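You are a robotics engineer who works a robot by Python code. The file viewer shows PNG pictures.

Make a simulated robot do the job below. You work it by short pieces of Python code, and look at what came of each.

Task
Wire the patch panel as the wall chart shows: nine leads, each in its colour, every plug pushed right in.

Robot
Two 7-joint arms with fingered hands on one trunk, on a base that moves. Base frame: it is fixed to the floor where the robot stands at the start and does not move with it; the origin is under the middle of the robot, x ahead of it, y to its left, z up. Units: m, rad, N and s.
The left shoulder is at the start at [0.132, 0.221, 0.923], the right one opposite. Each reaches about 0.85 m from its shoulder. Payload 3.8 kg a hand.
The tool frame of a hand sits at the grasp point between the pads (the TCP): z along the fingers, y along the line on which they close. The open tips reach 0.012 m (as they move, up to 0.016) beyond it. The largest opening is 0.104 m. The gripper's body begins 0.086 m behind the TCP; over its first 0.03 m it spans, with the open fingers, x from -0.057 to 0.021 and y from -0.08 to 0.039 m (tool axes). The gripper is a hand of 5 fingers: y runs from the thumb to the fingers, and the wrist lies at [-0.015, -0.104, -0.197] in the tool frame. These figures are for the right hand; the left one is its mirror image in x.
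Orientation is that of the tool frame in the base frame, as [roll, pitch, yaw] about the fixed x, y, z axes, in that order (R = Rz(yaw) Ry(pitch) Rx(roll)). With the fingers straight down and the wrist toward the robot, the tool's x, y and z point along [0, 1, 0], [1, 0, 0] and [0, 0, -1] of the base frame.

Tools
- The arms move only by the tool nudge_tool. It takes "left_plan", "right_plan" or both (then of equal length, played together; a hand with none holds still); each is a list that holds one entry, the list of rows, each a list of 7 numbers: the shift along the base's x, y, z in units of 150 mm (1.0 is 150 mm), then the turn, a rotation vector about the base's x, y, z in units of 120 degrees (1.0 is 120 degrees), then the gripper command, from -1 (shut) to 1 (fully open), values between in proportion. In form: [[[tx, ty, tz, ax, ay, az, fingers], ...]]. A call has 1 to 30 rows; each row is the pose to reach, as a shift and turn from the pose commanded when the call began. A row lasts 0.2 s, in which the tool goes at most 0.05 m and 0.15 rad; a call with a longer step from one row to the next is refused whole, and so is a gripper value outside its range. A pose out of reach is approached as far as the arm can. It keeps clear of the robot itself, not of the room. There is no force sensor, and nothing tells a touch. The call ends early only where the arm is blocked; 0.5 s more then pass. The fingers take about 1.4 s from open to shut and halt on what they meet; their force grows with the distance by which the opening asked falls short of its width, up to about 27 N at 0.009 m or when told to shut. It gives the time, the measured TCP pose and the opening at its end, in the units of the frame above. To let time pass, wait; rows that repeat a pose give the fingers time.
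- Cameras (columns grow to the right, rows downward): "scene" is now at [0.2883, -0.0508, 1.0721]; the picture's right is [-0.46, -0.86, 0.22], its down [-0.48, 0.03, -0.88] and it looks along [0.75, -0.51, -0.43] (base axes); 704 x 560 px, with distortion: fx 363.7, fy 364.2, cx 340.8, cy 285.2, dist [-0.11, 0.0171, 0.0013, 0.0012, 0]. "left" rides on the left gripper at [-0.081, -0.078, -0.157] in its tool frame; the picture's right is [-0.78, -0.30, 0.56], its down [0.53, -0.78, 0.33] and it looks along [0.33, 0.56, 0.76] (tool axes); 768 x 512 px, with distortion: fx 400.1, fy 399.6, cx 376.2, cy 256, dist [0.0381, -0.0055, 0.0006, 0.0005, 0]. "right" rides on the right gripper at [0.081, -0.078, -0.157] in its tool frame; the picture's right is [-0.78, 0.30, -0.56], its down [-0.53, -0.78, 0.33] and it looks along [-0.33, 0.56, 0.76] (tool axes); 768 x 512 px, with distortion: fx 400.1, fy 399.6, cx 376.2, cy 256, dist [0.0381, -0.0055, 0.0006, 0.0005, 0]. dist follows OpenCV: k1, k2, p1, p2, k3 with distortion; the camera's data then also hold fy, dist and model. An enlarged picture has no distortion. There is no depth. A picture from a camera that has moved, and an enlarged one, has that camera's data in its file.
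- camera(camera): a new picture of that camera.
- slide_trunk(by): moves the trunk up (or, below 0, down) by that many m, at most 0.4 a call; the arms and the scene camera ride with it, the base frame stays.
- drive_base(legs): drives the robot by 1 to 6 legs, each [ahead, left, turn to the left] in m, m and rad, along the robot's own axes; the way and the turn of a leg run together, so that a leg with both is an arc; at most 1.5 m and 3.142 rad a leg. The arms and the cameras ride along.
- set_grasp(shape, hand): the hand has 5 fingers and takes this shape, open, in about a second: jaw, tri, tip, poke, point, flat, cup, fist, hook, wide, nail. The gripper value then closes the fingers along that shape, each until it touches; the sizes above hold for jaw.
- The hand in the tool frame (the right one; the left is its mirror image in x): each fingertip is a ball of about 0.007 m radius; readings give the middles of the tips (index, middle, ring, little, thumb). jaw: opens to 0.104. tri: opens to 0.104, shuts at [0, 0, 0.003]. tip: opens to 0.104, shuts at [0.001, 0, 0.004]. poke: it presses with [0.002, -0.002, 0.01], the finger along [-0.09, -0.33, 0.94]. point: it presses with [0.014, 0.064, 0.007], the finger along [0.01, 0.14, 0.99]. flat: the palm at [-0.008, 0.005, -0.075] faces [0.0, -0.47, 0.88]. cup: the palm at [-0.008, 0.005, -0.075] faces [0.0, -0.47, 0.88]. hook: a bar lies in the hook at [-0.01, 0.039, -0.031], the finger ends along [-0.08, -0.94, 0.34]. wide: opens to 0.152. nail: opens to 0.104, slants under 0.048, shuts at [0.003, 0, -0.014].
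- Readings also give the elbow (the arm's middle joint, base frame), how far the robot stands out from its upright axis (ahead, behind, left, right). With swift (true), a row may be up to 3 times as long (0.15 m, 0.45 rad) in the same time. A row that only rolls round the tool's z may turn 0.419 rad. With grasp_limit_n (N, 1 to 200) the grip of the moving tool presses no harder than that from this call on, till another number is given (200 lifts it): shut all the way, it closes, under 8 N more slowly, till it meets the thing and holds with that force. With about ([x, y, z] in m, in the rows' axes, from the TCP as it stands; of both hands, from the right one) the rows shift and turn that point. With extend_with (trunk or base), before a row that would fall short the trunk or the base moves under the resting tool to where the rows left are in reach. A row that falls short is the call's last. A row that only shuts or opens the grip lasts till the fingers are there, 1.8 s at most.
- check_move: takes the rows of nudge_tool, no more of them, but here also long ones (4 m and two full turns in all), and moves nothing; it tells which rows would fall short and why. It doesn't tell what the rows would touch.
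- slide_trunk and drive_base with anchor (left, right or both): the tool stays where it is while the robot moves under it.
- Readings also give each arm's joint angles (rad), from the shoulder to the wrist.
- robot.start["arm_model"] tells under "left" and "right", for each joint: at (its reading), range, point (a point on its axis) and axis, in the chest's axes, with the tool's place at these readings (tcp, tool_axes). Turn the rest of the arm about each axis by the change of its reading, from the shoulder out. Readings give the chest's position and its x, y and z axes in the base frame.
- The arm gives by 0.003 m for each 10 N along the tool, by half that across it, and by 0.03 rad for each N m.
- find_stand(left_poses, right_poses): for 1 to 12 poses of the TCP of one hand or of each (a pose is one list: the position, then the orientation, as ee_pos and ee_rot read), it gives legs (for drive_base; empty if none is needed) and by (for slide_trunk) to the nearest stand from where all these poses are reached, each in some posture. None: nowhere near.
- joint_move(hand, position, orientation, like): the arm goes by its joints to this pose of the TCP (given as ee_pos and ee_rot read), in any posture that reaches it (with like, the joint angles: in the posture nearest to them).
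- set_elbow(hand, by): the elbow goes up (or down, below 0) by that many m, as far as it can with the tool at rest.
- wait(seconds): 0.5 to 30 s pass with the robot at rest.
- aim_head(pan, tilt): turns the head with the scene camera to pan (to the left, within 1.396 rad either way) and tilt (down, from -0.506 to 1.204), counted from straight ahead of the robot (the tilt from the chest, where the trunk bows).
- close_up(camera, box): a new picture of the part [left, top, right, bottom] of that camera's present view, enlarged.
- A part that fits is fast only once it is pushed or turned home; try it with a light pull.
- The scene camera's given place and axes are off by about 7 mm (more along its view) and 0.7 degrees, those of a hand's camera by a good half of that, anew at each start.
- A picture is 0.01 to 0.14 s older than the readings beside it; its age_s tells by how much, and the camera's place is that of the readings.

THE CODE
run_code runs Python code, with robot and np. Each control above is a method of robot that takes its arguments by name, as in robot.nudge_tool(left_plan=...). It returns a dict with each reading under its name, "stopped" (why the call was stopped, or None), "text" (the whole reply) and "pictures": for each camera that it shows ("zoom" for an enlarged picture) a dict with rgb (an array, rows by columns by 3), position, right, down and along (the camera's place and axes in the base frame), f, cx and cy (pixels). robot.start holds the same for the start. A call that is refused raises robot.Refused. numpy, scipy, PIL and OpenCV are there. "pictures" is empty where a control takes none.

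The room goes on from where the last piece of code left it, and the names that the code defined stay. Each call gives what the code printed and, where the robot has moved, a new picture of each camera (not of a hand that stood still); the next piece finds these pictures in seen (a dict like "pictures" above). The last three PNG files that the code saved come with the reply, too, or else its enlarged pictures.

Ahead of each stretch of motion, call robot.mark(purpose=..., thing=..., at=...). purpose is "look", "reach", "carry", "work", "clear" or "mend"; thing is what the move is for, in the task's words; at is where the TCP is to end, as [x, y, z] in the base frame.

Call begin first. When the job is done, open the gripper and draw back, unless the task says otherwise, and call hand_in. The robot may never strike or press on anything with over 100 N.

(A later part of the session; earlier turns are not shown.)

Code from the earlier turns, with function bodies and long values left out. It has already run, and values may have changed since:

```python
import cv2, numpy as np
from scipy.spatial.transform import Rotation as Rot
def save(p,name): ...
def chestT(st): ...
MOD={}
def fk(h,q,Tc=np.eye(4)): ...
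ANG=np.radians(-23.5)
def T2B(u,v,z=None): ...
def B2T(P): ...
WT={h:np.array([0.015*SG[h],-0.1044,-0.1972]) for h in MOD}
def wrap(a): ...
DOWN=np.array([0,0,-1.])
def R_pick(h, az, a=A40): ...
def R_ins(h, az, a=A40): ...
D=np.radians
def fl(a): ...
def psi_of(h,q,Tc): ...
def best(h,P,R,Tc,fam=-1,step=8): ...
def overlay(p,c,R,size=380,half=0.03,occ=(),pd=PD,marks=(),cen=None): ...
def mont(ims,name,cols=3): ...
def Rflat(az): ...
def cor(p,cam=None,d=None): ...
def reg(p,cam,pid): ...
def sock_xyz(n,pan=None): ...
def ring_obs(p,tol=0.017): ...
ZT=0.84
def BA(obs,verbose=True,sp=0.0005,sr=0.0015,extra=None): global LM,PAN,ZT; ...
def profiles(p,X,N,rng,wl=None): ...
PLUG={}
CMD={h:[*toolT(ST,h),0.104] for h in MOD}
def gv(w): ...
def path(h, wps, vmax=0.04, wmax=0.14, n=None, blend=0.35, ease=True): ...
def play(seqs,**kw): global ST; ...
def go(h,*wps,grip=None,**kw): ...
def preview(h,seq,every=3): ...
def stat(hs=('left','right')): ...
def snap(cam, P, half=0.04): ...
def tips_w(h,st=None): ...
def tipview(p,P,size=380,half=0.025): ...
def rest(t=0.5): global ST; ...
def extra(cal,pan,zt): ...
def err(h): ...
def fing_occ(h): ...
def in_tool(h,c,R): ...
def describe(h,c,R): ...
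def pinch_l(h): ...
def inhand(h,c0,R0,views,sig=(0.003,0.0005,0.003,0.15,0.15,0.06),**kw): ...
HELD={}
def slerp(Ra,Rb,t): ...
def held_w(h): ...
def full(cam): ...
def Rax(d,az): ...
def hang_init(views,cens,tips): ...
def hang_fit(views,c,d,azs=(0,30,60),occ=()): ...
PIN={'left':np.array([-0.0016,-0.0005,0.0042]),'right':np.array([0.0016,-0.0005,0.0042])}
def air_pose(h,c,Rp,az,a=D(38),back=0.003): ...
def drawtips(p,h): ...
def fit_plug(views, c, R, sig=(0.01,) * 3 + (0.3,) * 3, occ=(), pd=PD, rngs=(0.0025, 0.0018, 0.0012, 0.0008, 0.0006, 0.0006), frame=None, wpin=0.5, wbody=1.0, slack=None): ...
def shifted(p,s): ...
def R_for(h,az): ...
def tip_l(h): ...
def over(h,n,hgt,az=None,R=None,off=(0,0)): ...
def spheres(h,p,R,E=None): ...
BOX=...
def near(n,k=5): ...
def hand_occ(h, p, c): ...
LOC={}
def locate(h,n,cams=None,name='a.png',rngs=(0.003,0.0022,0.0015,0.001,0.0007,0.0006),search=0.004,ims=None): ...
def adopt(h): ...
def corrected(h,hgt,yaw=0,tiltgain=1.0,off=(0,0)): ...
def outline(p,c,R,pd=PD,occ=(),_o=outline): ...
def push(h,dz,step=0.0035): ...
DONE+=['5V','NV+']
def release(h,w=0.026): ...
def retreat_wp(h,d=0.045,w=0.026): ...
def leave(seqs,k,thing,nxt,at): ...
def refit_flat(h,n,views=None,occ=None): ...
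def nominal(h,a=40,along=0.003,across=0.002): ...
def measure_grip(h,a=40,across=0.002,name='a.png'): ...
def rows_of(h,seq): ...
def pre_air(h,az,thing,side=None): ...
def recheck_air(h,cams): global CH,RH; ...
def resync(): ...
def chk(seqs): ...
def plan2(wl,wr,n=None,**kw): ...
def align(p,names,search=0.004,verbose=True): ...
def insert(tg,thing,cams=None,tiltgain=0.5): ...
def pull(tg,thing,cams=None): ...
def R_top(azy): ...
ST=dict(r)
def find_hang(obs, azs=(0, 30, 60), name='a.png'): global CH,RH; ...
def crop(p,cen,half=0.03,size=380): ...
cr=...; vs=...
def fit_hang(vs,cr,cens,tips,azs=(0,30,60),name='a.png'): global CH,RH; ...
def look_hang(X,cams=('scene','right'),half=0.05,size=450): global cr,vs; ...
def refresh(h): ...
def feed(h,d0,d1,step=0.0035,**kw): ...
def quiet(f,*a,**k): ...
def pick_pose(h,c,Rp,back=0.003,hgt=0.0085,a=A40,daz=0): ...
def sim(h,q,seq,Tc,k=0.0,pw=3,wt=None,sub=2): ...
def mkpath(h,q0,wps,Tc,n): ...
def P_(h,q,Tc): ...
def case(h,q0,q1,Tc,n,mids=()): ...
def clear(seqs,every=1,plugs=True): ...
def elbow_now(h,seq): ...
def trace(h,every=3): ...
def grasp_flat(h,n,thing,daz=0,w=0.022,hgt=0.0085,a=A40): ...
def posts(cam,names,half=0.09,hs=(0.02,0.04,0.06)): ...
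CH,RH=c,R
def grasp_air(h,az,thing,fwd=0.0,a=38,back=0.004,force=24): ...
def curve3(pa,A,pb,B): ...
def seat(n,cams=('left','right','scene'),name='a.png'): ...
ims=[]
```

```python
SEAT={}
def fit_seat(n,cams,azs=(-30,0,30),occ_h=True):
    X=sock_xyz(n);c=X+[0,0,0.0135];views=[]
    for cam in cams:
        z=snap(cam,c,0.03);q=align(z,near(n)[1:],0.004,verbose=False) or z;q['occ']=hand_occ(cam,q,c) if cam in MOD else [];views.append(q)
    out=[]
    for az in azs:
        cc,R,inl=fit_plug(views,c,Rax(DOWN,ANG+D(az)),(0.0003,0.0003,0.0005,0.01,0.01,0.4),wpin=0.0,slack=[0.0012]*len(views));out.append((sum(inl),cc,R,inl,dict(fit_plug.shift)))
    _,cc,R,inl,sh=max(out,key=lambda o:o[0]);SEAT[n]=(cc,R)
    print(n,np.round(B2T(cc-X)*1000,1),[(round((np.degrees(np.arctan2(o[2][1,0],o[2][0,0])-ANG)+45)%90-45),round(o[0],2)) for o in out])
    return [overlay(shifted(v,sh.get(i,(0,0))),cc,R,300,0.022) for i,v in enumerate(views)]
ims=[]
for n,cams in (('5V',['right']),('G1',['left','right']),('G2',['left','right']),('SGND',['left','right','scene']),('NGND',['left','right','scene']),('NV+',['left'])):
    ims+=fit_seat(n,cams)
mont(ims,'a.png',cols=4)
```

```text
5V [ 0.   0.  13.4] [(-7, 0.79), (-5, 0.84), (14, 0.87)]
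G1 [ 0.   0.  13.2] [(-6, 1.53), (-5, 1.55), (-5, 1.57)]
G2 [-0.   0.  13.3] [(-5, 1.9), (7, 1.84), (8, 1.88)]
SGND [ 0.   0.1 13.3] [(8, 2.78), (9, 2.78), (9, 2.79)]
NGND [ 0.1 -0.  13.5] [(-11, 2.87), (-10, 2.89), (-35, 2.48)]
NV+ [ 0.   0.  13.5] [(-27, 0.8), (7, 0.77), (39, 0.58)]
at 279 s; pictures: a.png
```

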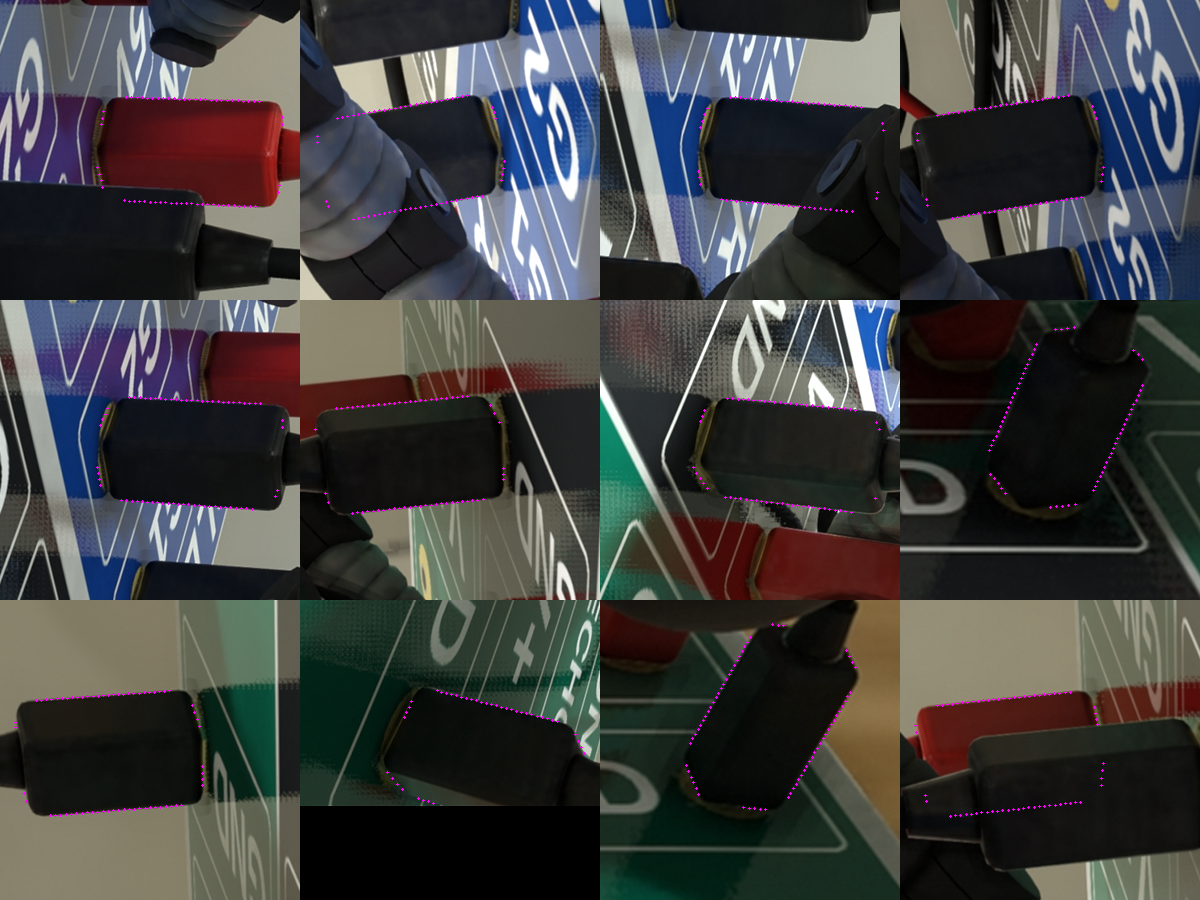

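```python
def seat_pose(h,n,az,a=40,back=0.004):
    R=R_ins(h,ANG+D(az),D(a));return sock_xyz(n)+[0,0,0.0133+back]-R@PIN[h],R
p,R,_=CMD['right'];p=p-[0,0,0.002];Ps,Rs=seat_pose('right','SGND',9)
wr=[(p-0.032*R[:,2],R,0.026,0.012),(p+T2B(-0.066,-0.003,0.036),slerp(R,Rs,0.8),0.026,0.014)]
s=path('right',wr);ok=clear({'right':s});trace('right');print(chk({'right':s}),len(s),ok)
for h,n,az in (('left','5V',-5),('left','G1',-5),('left','G2',-5),('right','SGND',9),('right','NGND',-10),('right','NV+',-8)):
    P,R_=seat_pose(h,n,az);sq=path(h,[(P,R_,0.026)]);print(n,end=' ');clear({h:sq},plugs=False);trace(h,9);chk({h:sq})
```

```text
clear: [('r:panel', 0.025, 0, 'th1'), ('r:side', -0.006, 6, 'elbow'), ('r:p:NV+', 0.024, 0, 'th1'), ('r:p:SGND', 0.006, 0, 'idx1'), ('r:p:NGND', 0.013, 0, 'th2'), ('r:p:SV+', 0.009, 0, 'idx1'), ('h:', 0.05, 0, 'idx2/idx2')]
right [(65, [0.48, -0.53, 1.03]), (68, [0.46, -0.55, 1.04]), (72, [0.43, -0.56, 1.05])] [ 0.84  1.17 -0.6   1.57  2.01 -0.93 -1.99]
True 7 False
5V clear: [('l:panel', 0.022, 0, 'idx1')]
left [(102, [0.62, 0.1, 1.11])] [ 1.69 -0.04 -1.83  0.85  1.66 -0.32 -1.05]
G1 clear: [('l:margin', 0.08, 1, 2), ('l:reach', 0.002, 1, ''), ('l:panel', 0.022, 0, 'th1'), ('h:', 0.008, 1, 'idx2/mid')]
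left [(88, [0.59, 0.02, 1.09])] [ 1.58 -0.32 -1.63  0.45  1.69 -0.41 -1.31]
G2 clear: [('l:panel', 0.022, 0, 'th1'), ('h:', -0.006, 1, 'idx2/idx2')]
left [(96, [0.61, 0.07, 1.1])] [ 1.64 -0.15 -1.74  0.85  1.28 -0.38 -0.73]
SGND clear: [('r:panel', 0.021, 0, 'th1'), ('r:side', 0.013, 1, 'elbow')]
right [(69, [0.45, -0.54, 1.03])] [ 0.9   1.04 -0.66  1.42  1.98 -0.95 -2.1 ]
NGND clear: [('r:panel', 0.021, 0, 'th1'), ('r:side', -0.01, 1, 'elbow')]
right [(77, [0.42, -0.57, 1.05])] [ 0.81  1.21 -0.67  1.52  1.89 -0.68 -1.83]
NV+ clear: [('r:panel', 0.021, 0, 'th1'), ('r:side', 0.012, 1, 'elbow')]
right [(70, [0.46, -0.55, 1.03])] [ 0.94  1.06 -0.69  1.32  1.86 -0.79 -1.92]
at 279 s; pictures: scene
```

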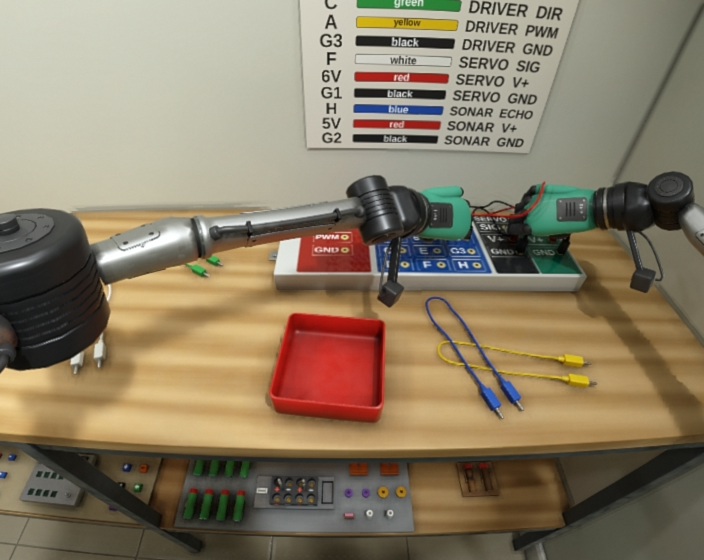

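```python
def swivel(h,q,Tc,step=0.03,N=60):
    out={}
    for sg in (1,-1):
        qq=np.array(q,float);p0,R0_,_,_=fk(h,qq,Tc);prev=None;rng=MOD[h]['rng']
        for i in range(N):
            p,R,pts,ax=fk(h,qq,Tc);J=np.r_[np.cross(ax,p-pts).T,ax.T];n=np.linalg.svd(J)[2][-1]
            n=n*sg*np.sign(n[np.abs(n).argmax()]) if prev is None else n*np.sign(n@prev);prev=n;qq=qq+n*step*2
            for it in range(3):
                p,R,pts,ax=fk(h,qq,Tc);J=np.r_[np.cross(ax,p-pts).T,ax.T];qq=qq+np.linalg.pinv(J)@np.r_[p0-p,Rot.from_matrix(R0_@R.T).as_rotvec()]
            if (qq<rng[:,0]).any() or (qq>rng[:,1]).any(): break
            out[sg*(i+1)]=qq.copy()
    return [out[k] for k in sorted(out)]
Tc=chestT(ST)
for q in swivel('right',ST['right_joint angles'],Tc)[::5]:
    print(round(np.degrees(psi_of('right',q,Tc))),np.round(B2T(fk('right',q,Tc)[2][3]),3),np.round(q,2))
```

```text
109 [ 0.501 -0.537  1.144] [ 1.87  1.03 -2.05  1.26  2.84 -0.66 -2.37]
103 [ 0.497 -0.541  1.127] [ 1.75  1.05 -1.86  1.26  2.68 -0.69 -2.27]
96 [ 0.493 -0.542  1.11 ] [ 1.61  1.06 -1.66  1.26  2.53 -0.72 -2.19]
90 [ 0.491 -0.542  1.093] [ 1.47  1.06 -1.45  1.26  2.39 -0.76 -2.12]
84 [ 0.488 -0.54   1.076] [ 1.33  1.05 -1.24  1.26  2.25 -0.8  -2.06]
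77 [ 0.487 -0.536  1.057] [ 1.2   1.01 -1.02  1.26  2.11 -0.86 -2.01]
69 [ 0.486 -0.528  1.036] [ 1.07  0.96 -0.81  1.26  1.96 -0.93 -1.97]
58 [ 0.488 -0.514  1.01 ] [ 0.95  0.87 -0.56  1.26  1.78 -1.03 -1.93]
47 [ 0.491 -0.497  0.987] [ 0.88  0.77 -0.37  1.26  1.63 -1.13 -1.91]
36 [ 0.497 -0.474  0.967] [ 0.83  0.65 -0.18  1.26  1.46 -1.24 -1.92]
24 [ 0.506 -0.446  0.95 ] [ 0.82  0.52 -0.01  1.26  1.29 -1.36 -1.94]
11 [ 0.517 -0.416  0.94 ] [ 0.83  0.39  0.16  1.26  1.12 -1.47 -1.98]
-1 [ 0.53  -0.384  0.937] [ 0.86  0.26  0.32  1.26  0.94 -1.57 -2.04]
-13 [ 0.544 -0.354  0.941] [ 0.92  0.13  0.48  1.26  0.76 -1.66 -2.12]
-25 [ 0.558 -0.326  0.952] [ 0.98  0.02  0.64  1.26  0.57 -1.73 -2.21]
-37 [ 0.571 -0.302  0.968] [ 1.07 -0.07  0.8   1.26  0.39 -1.78 -2.32]
-48 [ 0.583 -0.282  0.989] [ 1.16 -0.15  0.96  1.26  0.2  -1.82 -2.42]
-59 [ 0.593 -0.267  1.013] [ 1.27 -0.21  1.13  1.26  0.01 -1.83 -2.53]
-70 [ 0.602 -0.257  1.04 ] [ 1.38 -0.25  1.3   1.26 -0.17 -1.82 -2.64]
at 279 s; pictures: none, as the robot has not moved
```

```python
p,R,_=CMD['right'];p=p-[0,0,0.002]
robot.mark(purpose='clear',thing='red lead at SERVO V+',at=fl(p+T2B(-0.066,-0.003,0.036)))
play({'right':[(p,R,0.026)]})
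r=robot.set_elbow(hand='right',by=-0.07);ST=dict(r);print(r['stopped'],r['text'][:200]);stat()
wr=[(p-0.032*R[:,2],R,0.026,0.012),(p+T2B(-0.066,-0.003,0.036),slerp(R,Rs,0.8),0.026,0.014)]
s=path('right',wr);ok=clear({'right':s});trace('right')
if ok and chk({'right':s}): play({'right':s});rest();stat()
save(snap('scene',T2B(0.94,-0.35,0.96),0.13),'b.png')
```

```text
None time_s: 282.1
left_ee_pos: [0.7638, -0.6012, 0.9086]
left_ee_rot: [3.012, -0.918, -0.359]
left_finger_gap: 0.002
left_shape: tip
left_fingertips: [[-0.0023, 0.0082, 0.0045], [0.0084, -0.0034, -0.0581]
left tcp [ 0.9402 -0.2468  0.9086] err [ 0.4  0.1 -0.2] [1. 5. 4.] gap 0.002 tips [-0.0023, 0.0082, 0.0045] [-0.0005, -0.0114, 0.0037] q [ 1.58  0.11 -1.66  1.17  0.86 -0.36 -0.39] E [0.618 0.144 1.087]
right tcp [ 0.9417 -0.3896  0.903 ] err [-0.4  1.3  0. ] [ 1.  1. -1.] gap 0.0283 tips [-0.0004, 0.0203, 0.0044] [0.0, -0.0206, 0.0034] q [ 0.83  0.64 -0.17  1.26  1.45 -1.24 -1.92] E [ 0.496 -0.474  0.965]
clear: [('r:panel', 0.023, 0, 'th1'), ('r:p:NV+', 0.024, 0, 'th1'), ('r:p:SGND', 0.006, 0, 'idx1'), ('r:p:NGND', 0.012, 0, 'th2'), ('r:p:SV+', 0.009, 0, 'idx1'), ('h:', 0.05, 0, 'idx2/idx2')]
right [(35, [0.5, -0.47, 0.96]), (38, [0.47, -0.49, 0.96]), (40, [0.45, -0.51, 0.96])] [ 0.62  0.78 -0.03  1.58  1.56 -1.3  -1.9 ]
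left tcp [ 0.94   -0.2467  0.9087] err [ 0.3  0.2 -0.1] [1. 5. 4.] gap 0.002 tips [-0.0023, 0.0082, 0.0045] [-0.0005, -0.0114, 0.0037] q [ 1.58  0.11 -1.66  1.17  0.86 -0.36 -0.39] E [0.617 0.147 1.083]
right tcp [ 0.8742 -0.3926  0.9389] err [-1.7  1.9 -0.1] [ 1.  9. -2.] gap 0.0268 tips [-0.0004, 0.0203, 0.0044] [0.0, -0.0206, 0.0034] q [ 0.61  0.78 -0.02  1.59  1.55 -1.3  -1.89] E [ 0.446 -0.504  0.957]
at 284 s; pictures: scene, right, b.png
```

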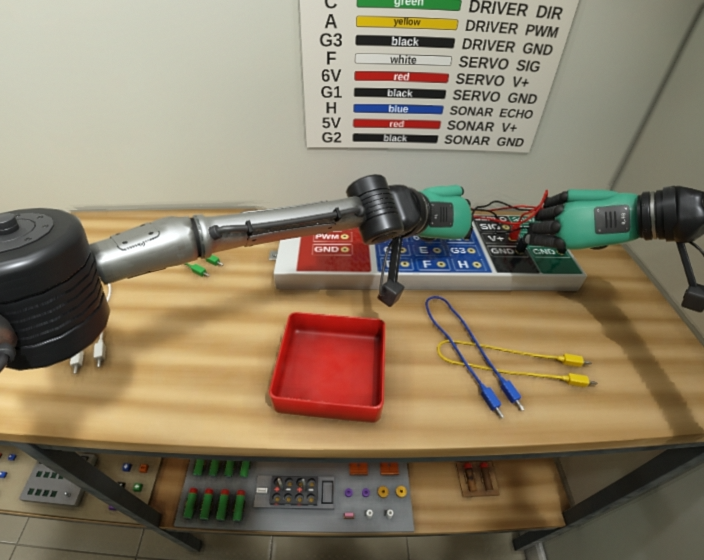

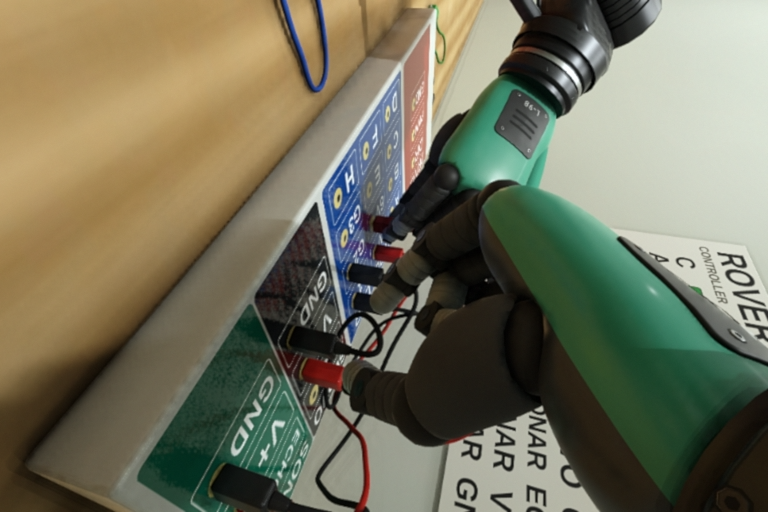

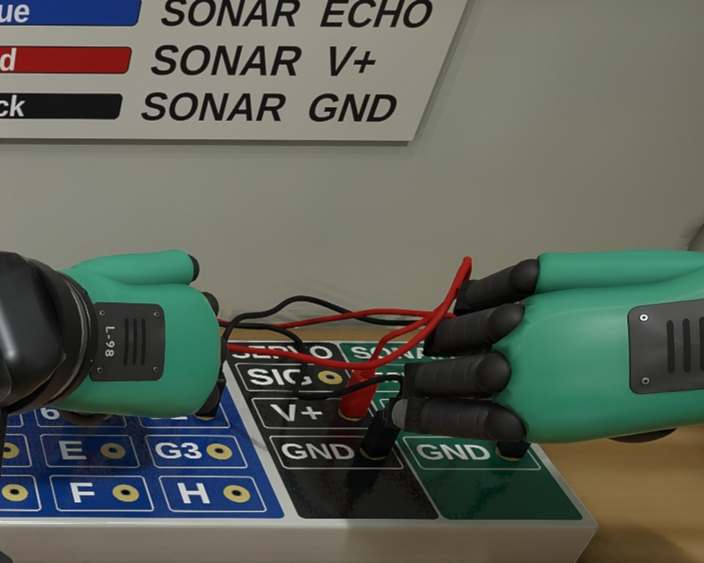

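```python
seat('6V',('left','right'))
def view(cam,X,hf,size=620):
    im=snap(cam,X,hf)['rgb']
    if cam=='left': im=np.rot90(im,-1)
    if cam=='right': im=np.rot90(im,1)
    return np.ascontiguousarray(im)
save(view('right',T2B(0.93,-0.37,0.93),0.07),'b.png');save(view('left',T2B(0.93,-0.37,0.93),0.09),'c.png')
```

```text
at 284 s; pictures: a.png, b.png, c.png
```

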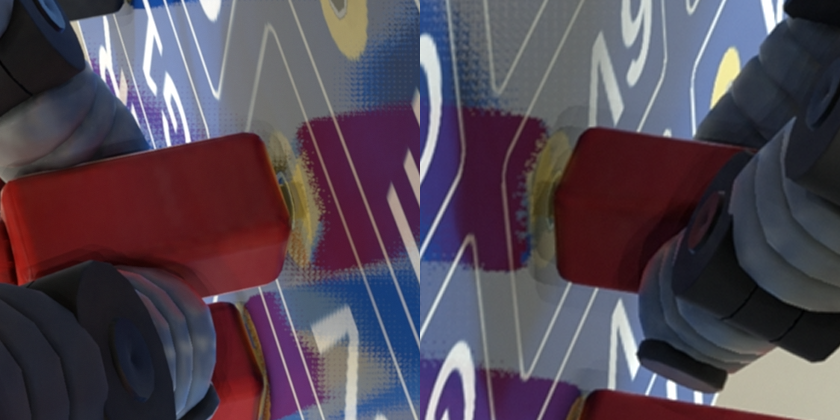

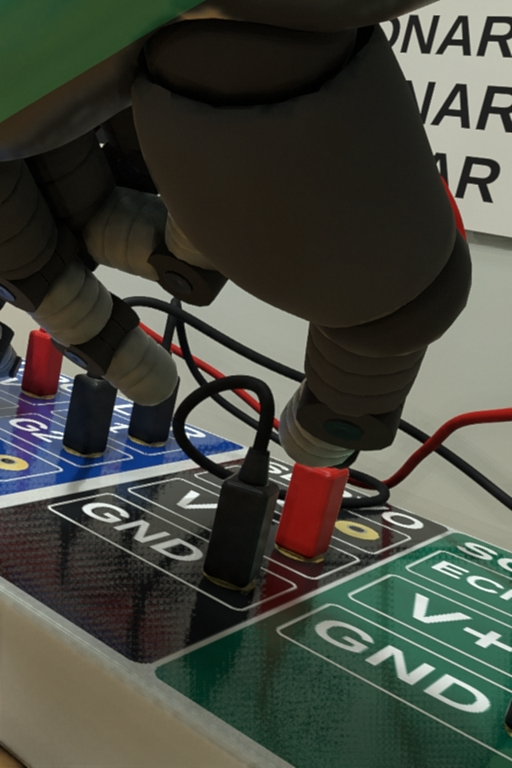

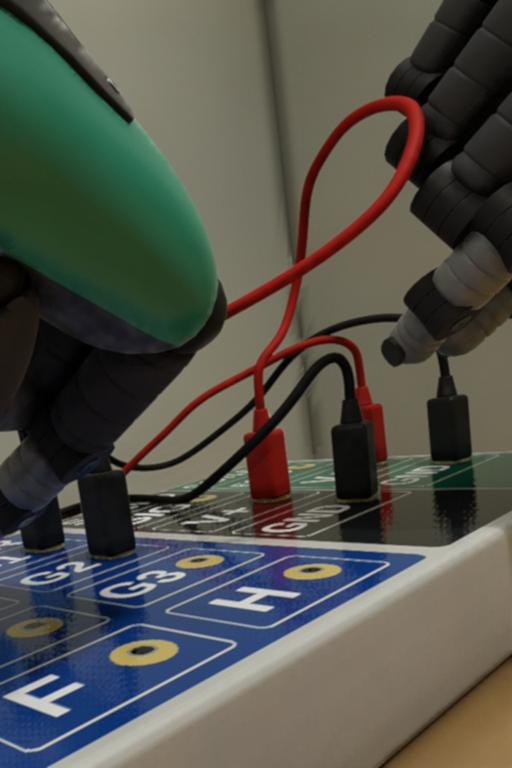

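```python
DONE.remove('6V')
robot.mark(purpose='work',thing='red lead: lift the 6V plug clear to press it home again',at=fl(CMD['left'][0]+[0,0,0.0145]))
play({'left':push('left',-0.0145,0.005)});rest();stat(['left'])
HELD['left']=(np.array([-0.0044,-0.0019,0.0062]),HELD['left'][1])
quiet(locate,'left','6V');seat('SV+',('left','right'),'b.png')
```

```text
left tcp [ 0.9409 -0.2472  0.9246] err [ 0.9 -0.6  1.3] [2. 7. 3.] gap 0.0016 tips [-0.0023, 0.0082, 0.0045] [0.0031, -0.0117, 0.0028] q [ 1.61  0.12 -1.66  1.19  0.9  -0.38 -0.4 ] E [0.617 0.145 1.094]
left 6V tip-socket mm [0.31 1.99 4.94] tilt deg [-1.9 -0.1] inl [0.52, 0.58, 0.57] moved [-0.4  3.1 -0.4] slack [[0.3, 0.1], [0.4, 0.3], [0.1, 0.1]]
at 286 s; pictures: scene, left, a.png, b.png
```

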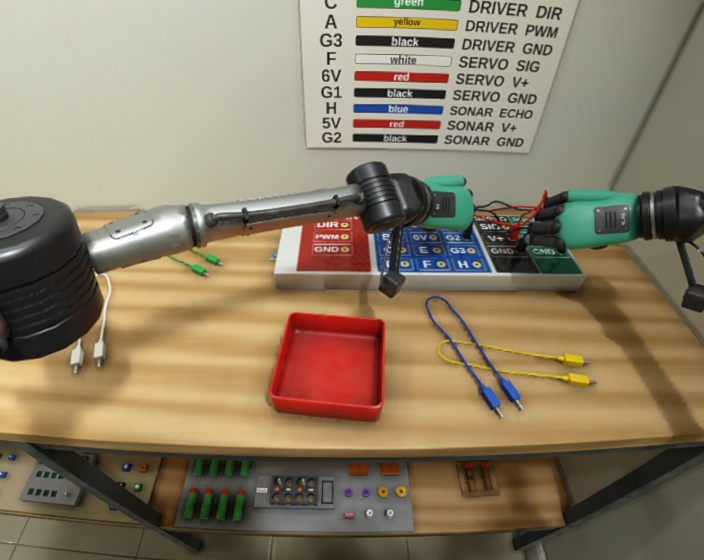

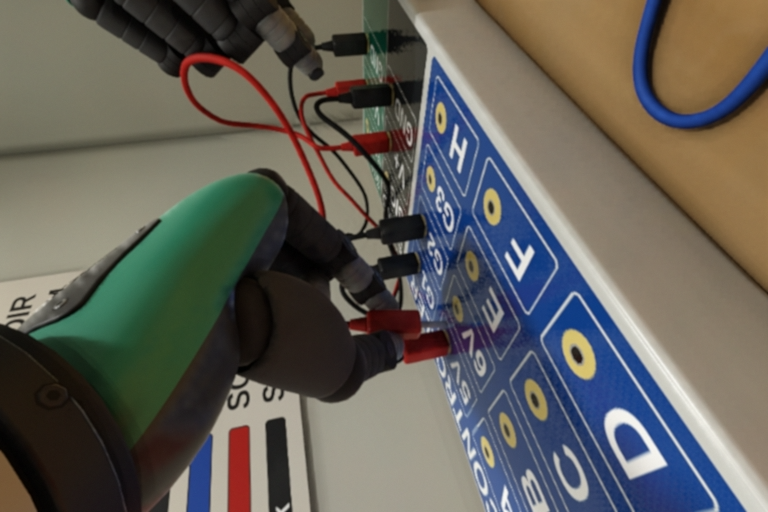

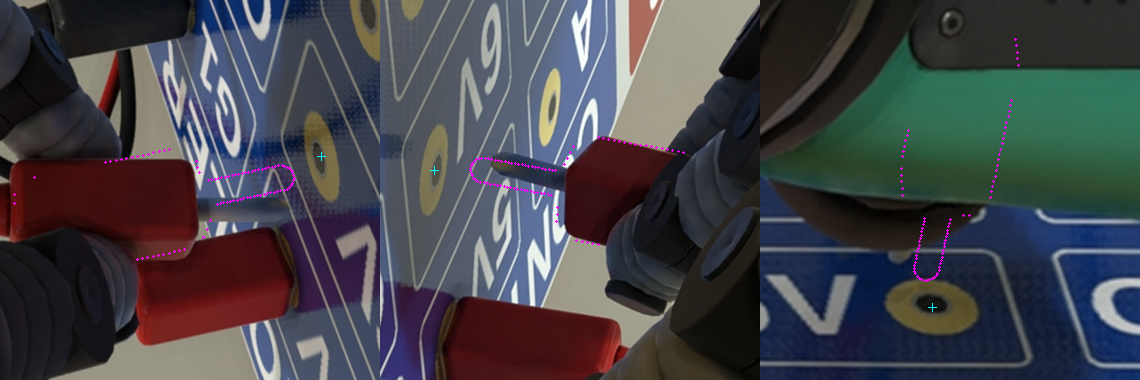

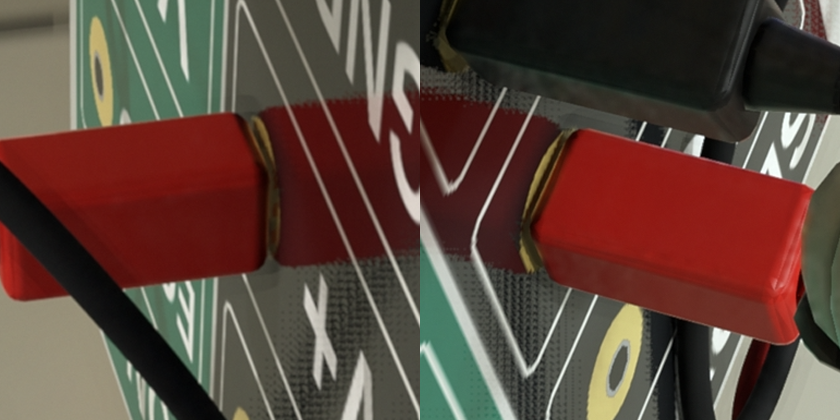

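```python
X=sock_xyz('6V')+[0,0,0.022]
look_hang(X,cams=('left','right'),half=0.03,size=500)
```

```text
at 286 s; pictures: a.png
```

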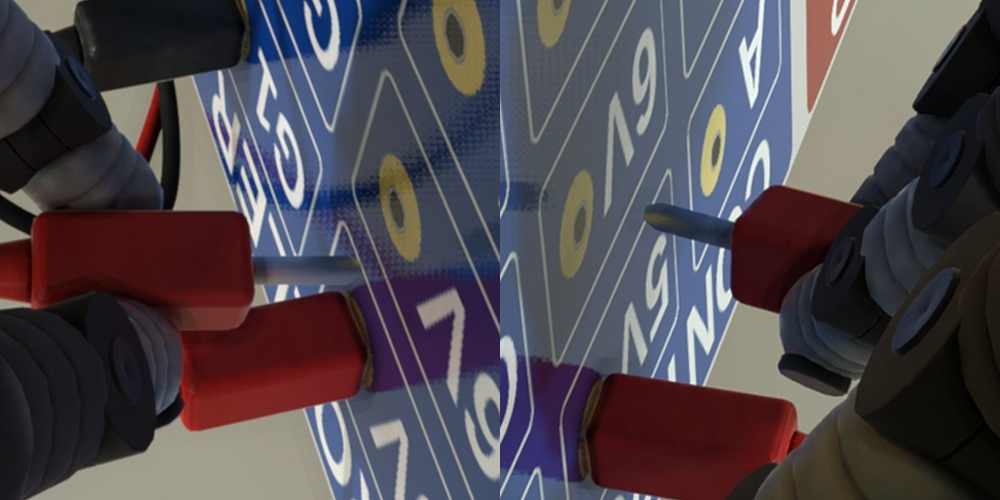

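```python
for v in vs: v['occ']=hand_occ('left',v,X) if v['cam']=='left' else []
fit_hang(vs,cr,[(143,266),(345,262)],[(360,271),(146,211)],azs=(-20,0,20),name='b.png')
describe('left',CH,RH);HELD['left']=in_tool('left',CH,RH)
quiet(locate,'left','6V');describe('left',*LOC['left'][1:3])
```

```text
tri [ 0.941  -0.2453  0.9194] [0.7 0.7 1.1 1.1]
hang [ 0.9418 -0.2454  0.9196] axis [ 0.0373  0.1906 -0.981 ] face az [(-12, 1.57), (-12, 1.57), (11, 1.35)] [0.81, 0.76]
in tool c [-3.4 -2.3  3.6] a 38.9 side -15.6 roll 9.0 tip [-23.6  -9.6  19.9]
left 6V tip-socket mm [2.05 6.33 6.68] tilt deg [ 1.8 10.7] inl [0.86, 0.88, 0.53] moved [ 1.   1.6 -1.5] slack [[1.0, -0.3], [0.5, 0.0], [0.1, -0.2]]
in tool c [-3.9 -4.1  5.1] a 38.6 side -15.4 roll 8.0 tip [-24.2 -11.2  21.4]
at 286 s; pictures: b.png, a.png
```

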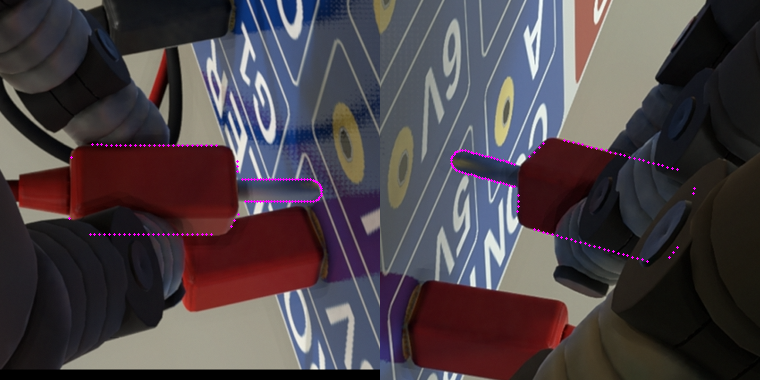

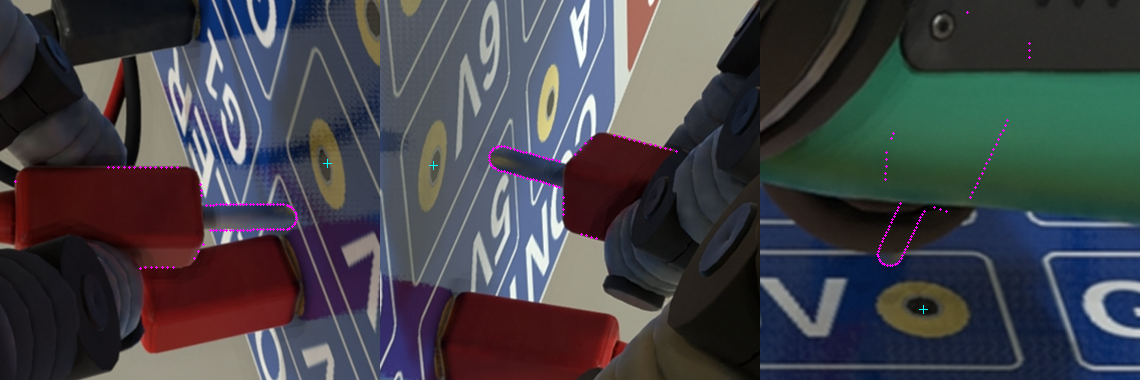

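```python
adopt('left');w=corrected('left',0.003,tiltgain=0.85);s=path('left',[w],n=4)
ok=clear({'left':s})
if ok and chk({'left':s}):
    robot.mark(purpose='work',thing='red lead: 6V',at=fl(w[0]));play({'left':s});rest();stat(['left']);quiet(locate,'left','6V');describe('left',*LOC['left'][1:3])
```

```text
clear: [('l:tray', 0.018, 3, 'cam'), ('l:p:G2', 0.02, 0, 'idx1')]
left tcp [ 0.938  -0.2486  0.9219] err [-0.8 -0.1  1.2] [3. 3. 3.] gap 0.0006 tips [-0.0023, 0.0092, 0.0051] [-0.0011, -0.0102, 0.0032] q [ 1.52  0.17 -1.58  1.21  0.81 -0.28 -0.33] E [0.613 0.164 1.071]
left 6V tip-socket mm [-1.34 -2.23  2.21] tilt deg [-0.5  3.7] inl [0.41, 0.43, 0.49] moved [ 0.8 -2.8 -0.8] slack [[1.9, -0.4], [1.2, 0.2], [0.1, -0.3]]
in tool c [-4.5 -1.6  6.7] a 37.5 side -17.2 roll 6.4 tip [-25.   -9.6  22.4]
at 288 s; pictures: scene, left, a.png
```

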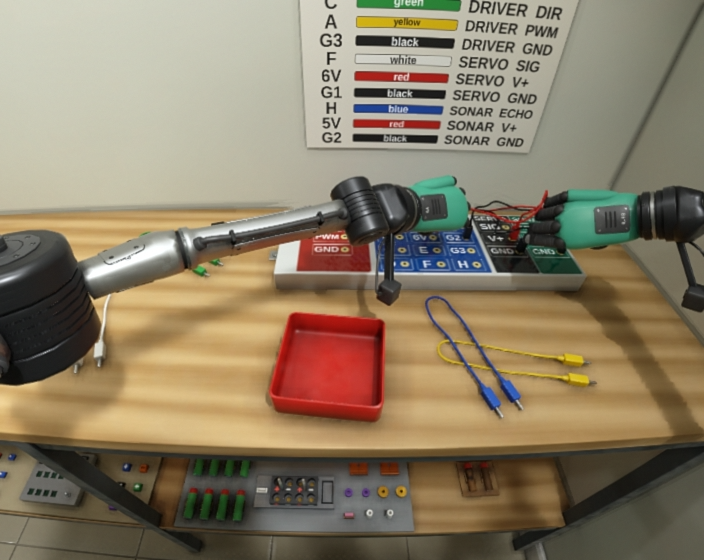

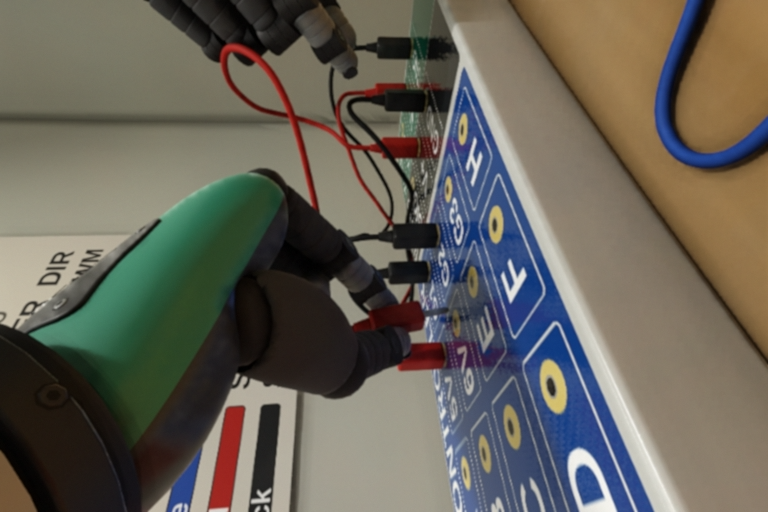

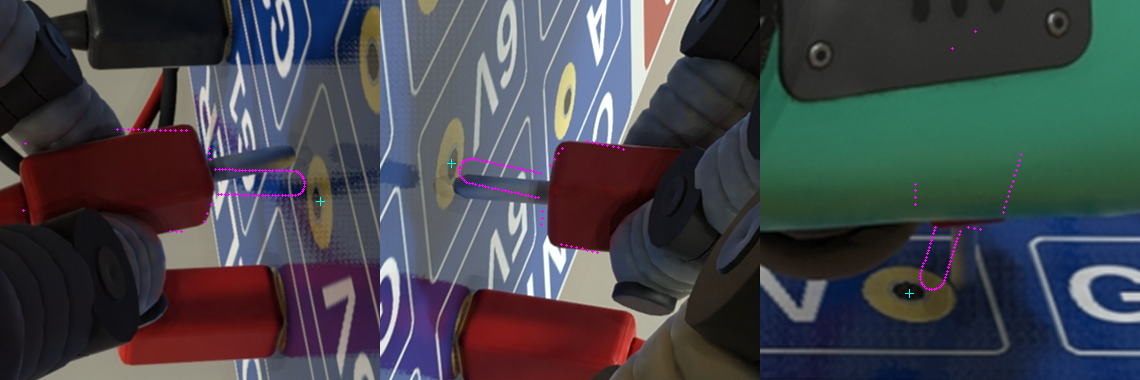

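```python
Rh=np.array([[0.6189,-0.0792,-0.7814],[0.0039,0.9952,-0.0978],[0.7854,0.0575,0.6163]]);U,_,Vt=np.linalg.svd(Rh)
HELD['left']=(np.array([-0.0044,-0.0012,0.0062]),U@Vt)
quiet(locate,'left','6V');describe('left',*LOC['left'][1:3])
```

```text
left 6V tip-socket mm [-2.15 -6.75  2.72] tilt deg [-2.6 -9.3] inl [0.94, 0.98, 0.59] moved [ 0.6  1.9 -0.3] slack [[0.6, -0.6], [0.7, 0.1], [-0.2, 0.0]]
in tool c [-4.  -3.1  6.5] a 36.0 side -4.1 roll 0.2 tip [-25.8  -5.   22.3]
at 288 s; pictures: a.png
```

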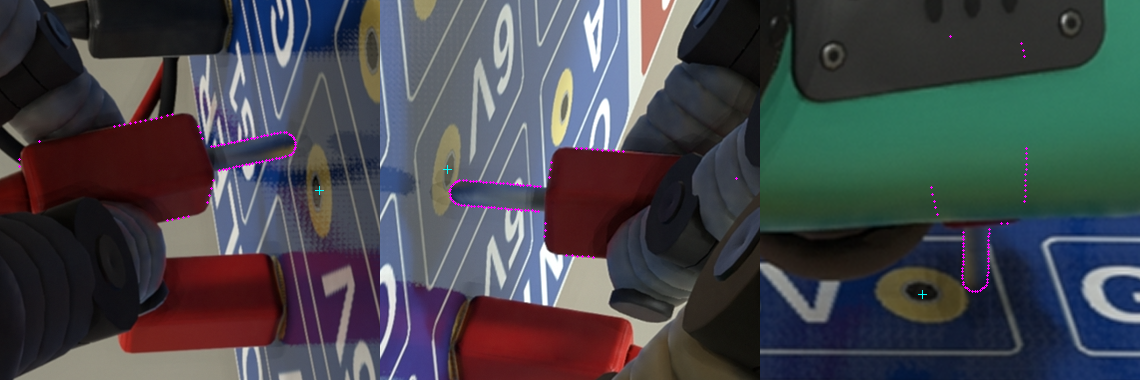

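```python
adopt('left');w=corrected('left',0.0025,tiltgain=0.75);s=path('left',[w],n=4)
robot.mark(purpose='work',thing='red lead: 6V',at=fl(w[0]));play({'left':s});rest();stat(['left']);quiet(locate,'left','6V');describe('left',*LOC['left'][1:3])
```

```text
left tcp [ 0.9402 -0.2461  0.9217] err [ 0.2 -0.8  1.1] [-4.  4.  2.] gap 0.0006 tips [-0.0023, 0.0092, 0.0051] [-0.0011, -0.0102, 0.0032] q [ 1.57  0.14 -1.63  1.2   0.83 -0.35 -0.37] E [0.617 0.157 1.084]
left 6V tip-socket mm [-0.37 -0.88  1.61] tilt deg [-0.9 -2.8] inl [0.83, 0.95, 0.61] moved [-1.5 -0.5 -0.8] slack [[0.3, -0.3], [0.3, 0.1], [-0.1, -0.0]]
in tool c [-5.6 -2.6  5.9] a 35.7 side -4.0 roll 0.1 tip [-27.4  -4.5  21.6]
at 289 s; pictures: scene, left, a.png
```

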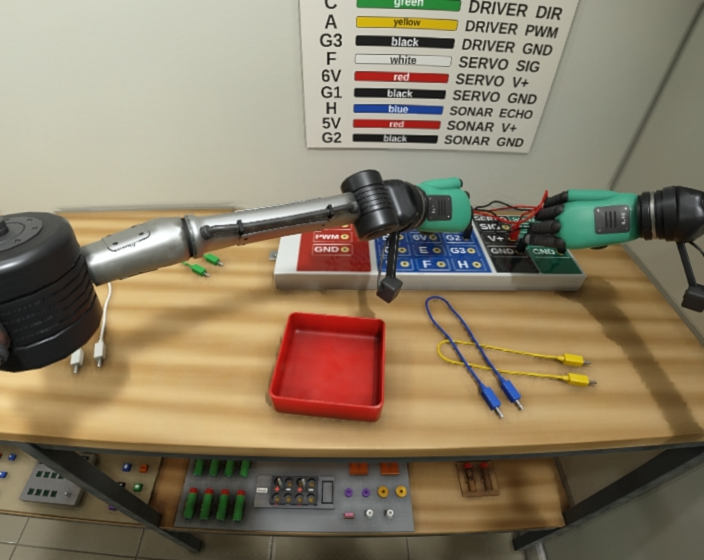

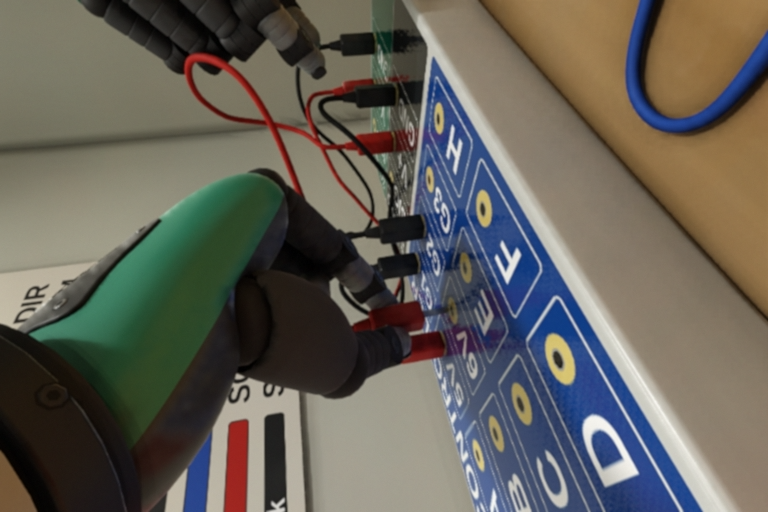

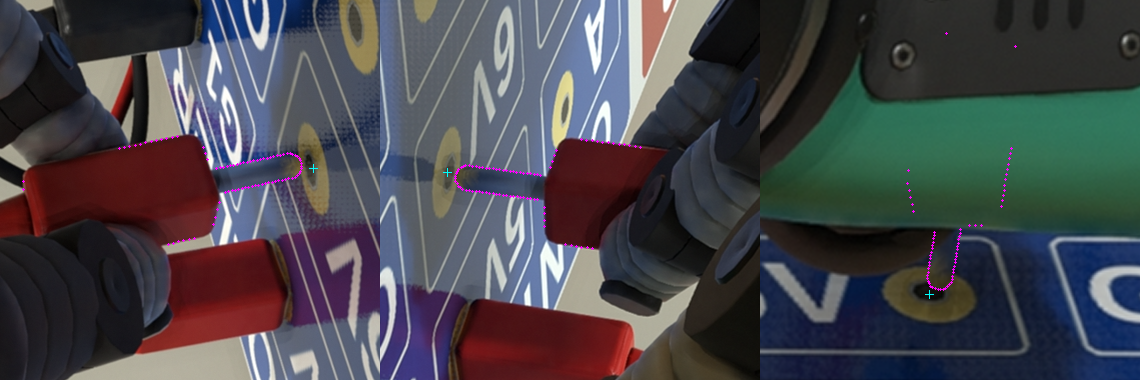

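```python
TG={'left':'6V'}
if quiet(insert,TG,'red lead: 6V',tiltgain=0.6): pull(TG,'red lead: 6V')
seat('6V',('left','right'),'b.png')
```

```text
left 6V tip-socket mm [-0.11 -0.07 -3.56] tilt deg [-0.6 -0.2] inl [0.96, 0.96, 0.57] moved [ 0.1 -1.6  1.6] slack [[0.1, 1.1], [0.4, 0.1], [0.4, 0.4]]
left tcp [ 0.9377 -0.2468  0.9025] err [-2.4 -0.3 10.5] [-8. -1. -1.] gap 0.0002 tips [-0.001, 0.0083, 0.0049] [0.0017, -0.0109, 0.0035] q [ 1.53  0.12 -1.63  1.17  0.77 -0.35 -0.37] E [0.612 0.146 1.07 ]
left 6V tip-socket mm [ -0.26  -0.03 -16.57] tilt deg [-0.6  1.7] inl [0.74, 0.85, 0.42] moved [ 2.3  0.7 -0.6] slack [[-0.1, -0.3], [0.0, 0.1], [-0.2, 0.0]]
HOME
left tcp [ 0.9403 -0.2446  0.9061] err [ 0.9  0.6 -0.4] [3. 3. 3.] gap 0.0002 tips [-0.0023, 0.0094, 0.0056] [-0.0016, -0.0124, 0.0039] q [ 1.57  0.12 -1.66  1.18  0.8  -0.35 -0.35] E [0.616 0.146 1.079]
at 294 s; pictures: scene, left, a.png, b.png
```

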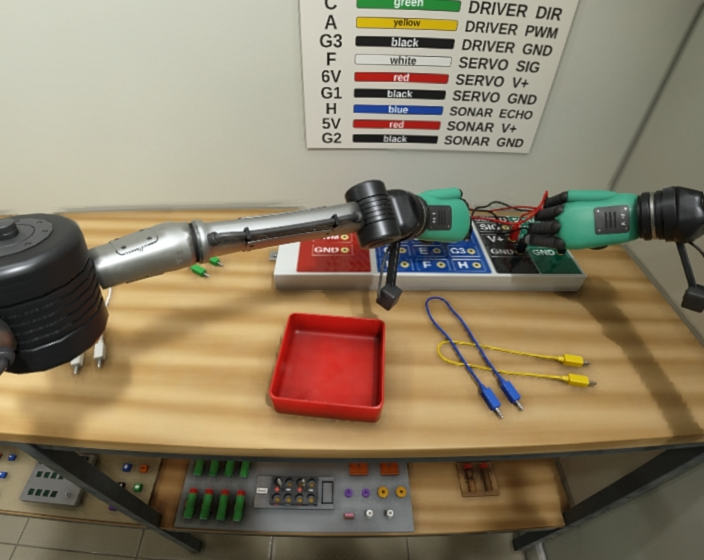

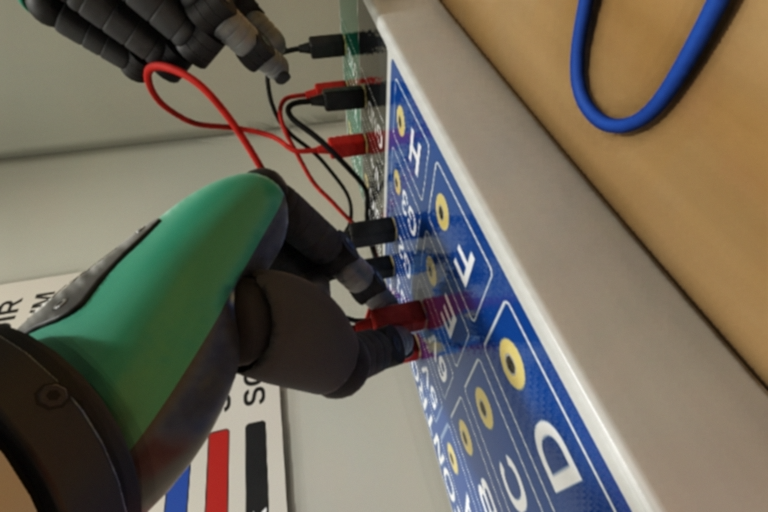

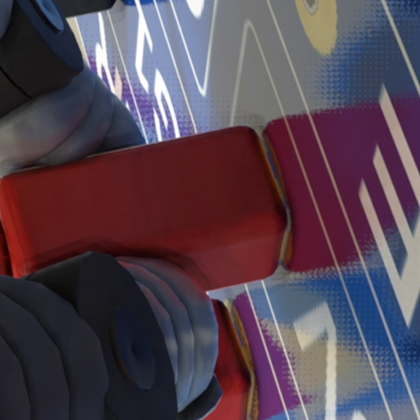

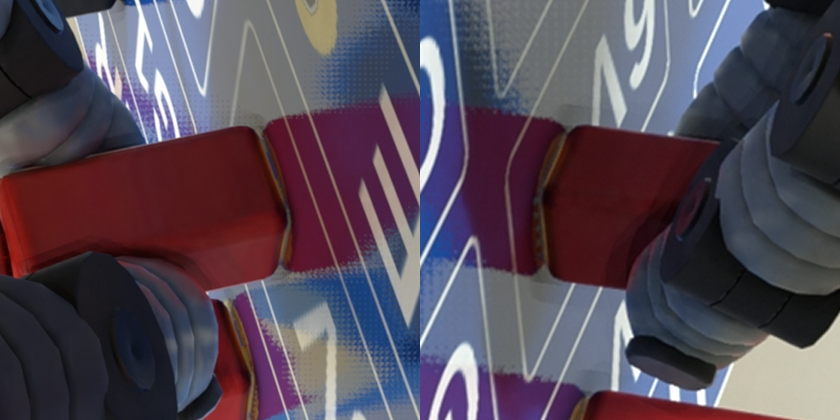

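```python
Tc=chestT(ST)
for h in MOD: print(h,'shoulder',B2T(fk(h,ST[h+'_joint angles'],Tc)[2][1]))
for n in ('ba','bb','ya','yb','wa','wb','ga','gb','k2a','k2b'):
    c,Rp=PLUG[n];o=[n,np.round(B2T(c),3),round(np.degrees(wrap(np.arctan2(Rp[1,2],Rp[0,2])-ANG)))]
    for h in MOD:
        P,R=pick_pose(h,c,Rp);W=P+R@WT[h];o+=[h[0],np.round(B2T(W),2),round(float(np.linalg.norm(W-fk(h,ST[h+'_joint angles'],Tc)[2][1])),3)]
    print(*o)
save(snap('scene',T2B(0.72,-0.31,ZT),0.13),'a.png')
```

```text
left shoulder [0.3258 0.1414 1.133 ]
right shoulder [ 0.3264 -0.3008  1.133 ]
ba [ 0.655 -0.271  0.855] -162 l [ 0.76 -0.13  1.  ] 0.527 r [ 0.82 -0.32  1.  ] 0.516
bb [ 0.664 -0.3    0.855] -162 l [ 0.77 -0.16  1.  ] 0.55 r [ 0.83 -0.35  1.  ] 0.527
ya [ 0.678 -0.398  0.855] -102 l [ 0.61 -0.23  1.  ] 0.488 r [ 0.81 -0.28  1.  ] 0.502
yb [ 0.71  -0.405  0.855] -102 l [ 0.64 -0.24  1.  ] 0.511 r [ 0.84 -0.29  1.  ] 0.532
wa [0.708 0.28  0.855] -158 l [0.8  0.43 1.  ] 0.574 r [0.88 0.24 1.  ] 0.784
wb [0.72  0.25  0.855] -158 l [0.82 0.4  1.  ] 0.57 r [0.89 0.21 1.  ] 0.772
ga [0.889 0.153 0.855] -121 l [0.88 0.33 1.  ] 0.596 r [1.05 0.22 1.  ] 0.904
gb [0.916 0.136 0.855] -122 l [0.9  0.31 1.  ] 0.617 r [1.08 0.2  1.  ] 0.916
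k2a [1.015 0.151 0.855] 105 l [1.15 0.04 1.  ] 0.845 r [ 0.95 -0.02  1.  ] 0.701
k2b [0.985 0.142 0.855] 108 l [1.13 0.03 1.  ] 0.82 r [ 0.93 -0.03  1.  ] 0.676
at 294 s; pictures: a.png
```

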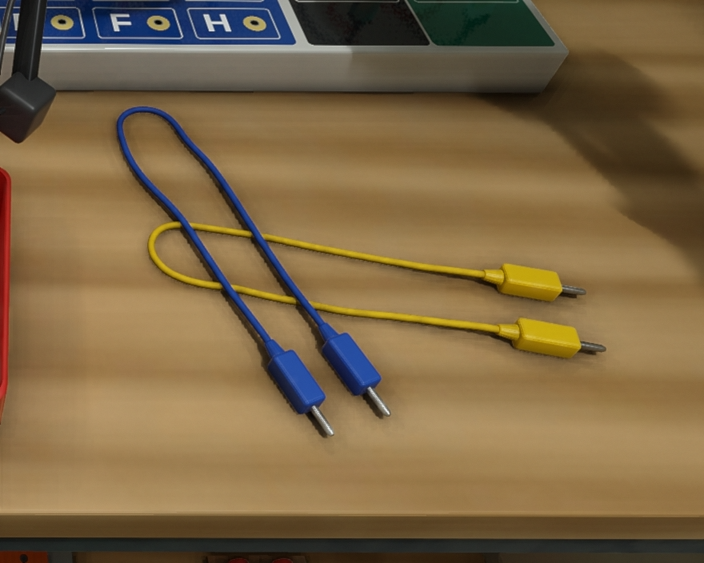

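```python
Pg,Rg=pick_pose('left',*PLUG['ba']);Pr,Rr=pick_pose('right',*PLUG['bb'])
pl_,Rl_,_=CMD['left'];pr_,Rr_,_=CMD['right']
w0=retreat_wp('left',0.05)
wl=[w0,(T2B(0.79,-0.235,0.985),slerp(Rl_,Rg,0.42),0.026),(Pg-0.04*Rg[:,2],Rg,0.026)]
wr=[(pr_+T2B(-0.04,-0.005,0.03),slerp(Rr_,Rr,0.08),0.026),(T2B(0.76,-0.41,0.99),slerp(Rr_,Rr,0.5),0.026),(T2B(0.69,-0.41,0.96),Rr,0.026)]
S=plan2(wl,wr);trace('left');trace('right')
for h,P,R in (('left',Pg,Rg),('right',Pr,Rr)):
    b=best(h,P,R,Tc);print(h,b[1],np.round(b[2],2),np.round(b[4],2))
for az in (-150,-135,-120,-102):
    R=R_pick('right',ANG+D(az));b=best('right',Pr,R,Tc);print(az,b and (b[1],np.round(b[2],2),np.round(b[4],2)))
```

```text
clear: [('l:tray', 0.017, 0, 'cam'), ('l:p:G2', 0.022, 0, 'idx1'), ('l:p:6V', 0.017, 0, 'idx1'), ('r:margin', 0.0, 8, 6), ('r:side', 0.028, 4, 'elbow')]
rows 16 span [0.17, 0.18, 0.18, 0.18, 0.18, 0.17, 0.16, 0.16] ok True
left [(89, [0.61, 0.15, 1.08]), (87, [0.61, 0.18, 1.1]), (85, [0.62, 0.19, 1.12]), (80, [0.62, 0.18, 1.11]), (74, [0.61, 0.17, 1.07]), (68, [0.6, 0.15, 1.03])] [ 1.34  0.14 -1.33  1.26  1.92 -1.09 -0.13]
right [(41, [0.44, -0.51, 0.96]), (45, [0.45, -0.53, 1.0]), (47, [0.48, -0.53, 1.03]), (51, [0.5, -0.52, 1.05]), (67, [0.52, -0.52, 1.08]), (84, [0.53, -0.51, 1.1])] [ 1.56  0.89 -1.38  1.12  2.18 -2.01 -1.18]
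left 56 [ 1.15  0.11 -1.19  1.31  1.69 -1.14 -0.09] [0.58 0.15 0.98]
right 80 [ 1.29  0.79 -1.29  1.32  2.1  -1.9  -1.04] [ 0.54 -0.49  1.04]
-150 (88, array([ 1.44,  0.72, -1.51,  1.29,  2.14, -1.94, -1.2 ]), array([ 0.56, -0.47,  1.07]))
-135 (96, array([ 1.57,  0.63, -1.72,  1.29,  2.14, -1.98, -1.39]), array([ 0.58, -0.45,  1.09]))
-120 (104, array([ 1.68,  0.55, -1.9 ,  1.33,  2.13, -1.99, -1.57]), array([ 0.59, -0.43,  1.11]))
-102 (112, array([ 1.8 ,  0.46, -2.06,  1.44,  2.08, -1.97, -1.76]), array([ 0.6 , -0.41,  1.14]))
at 294 s; pictures: scene
```

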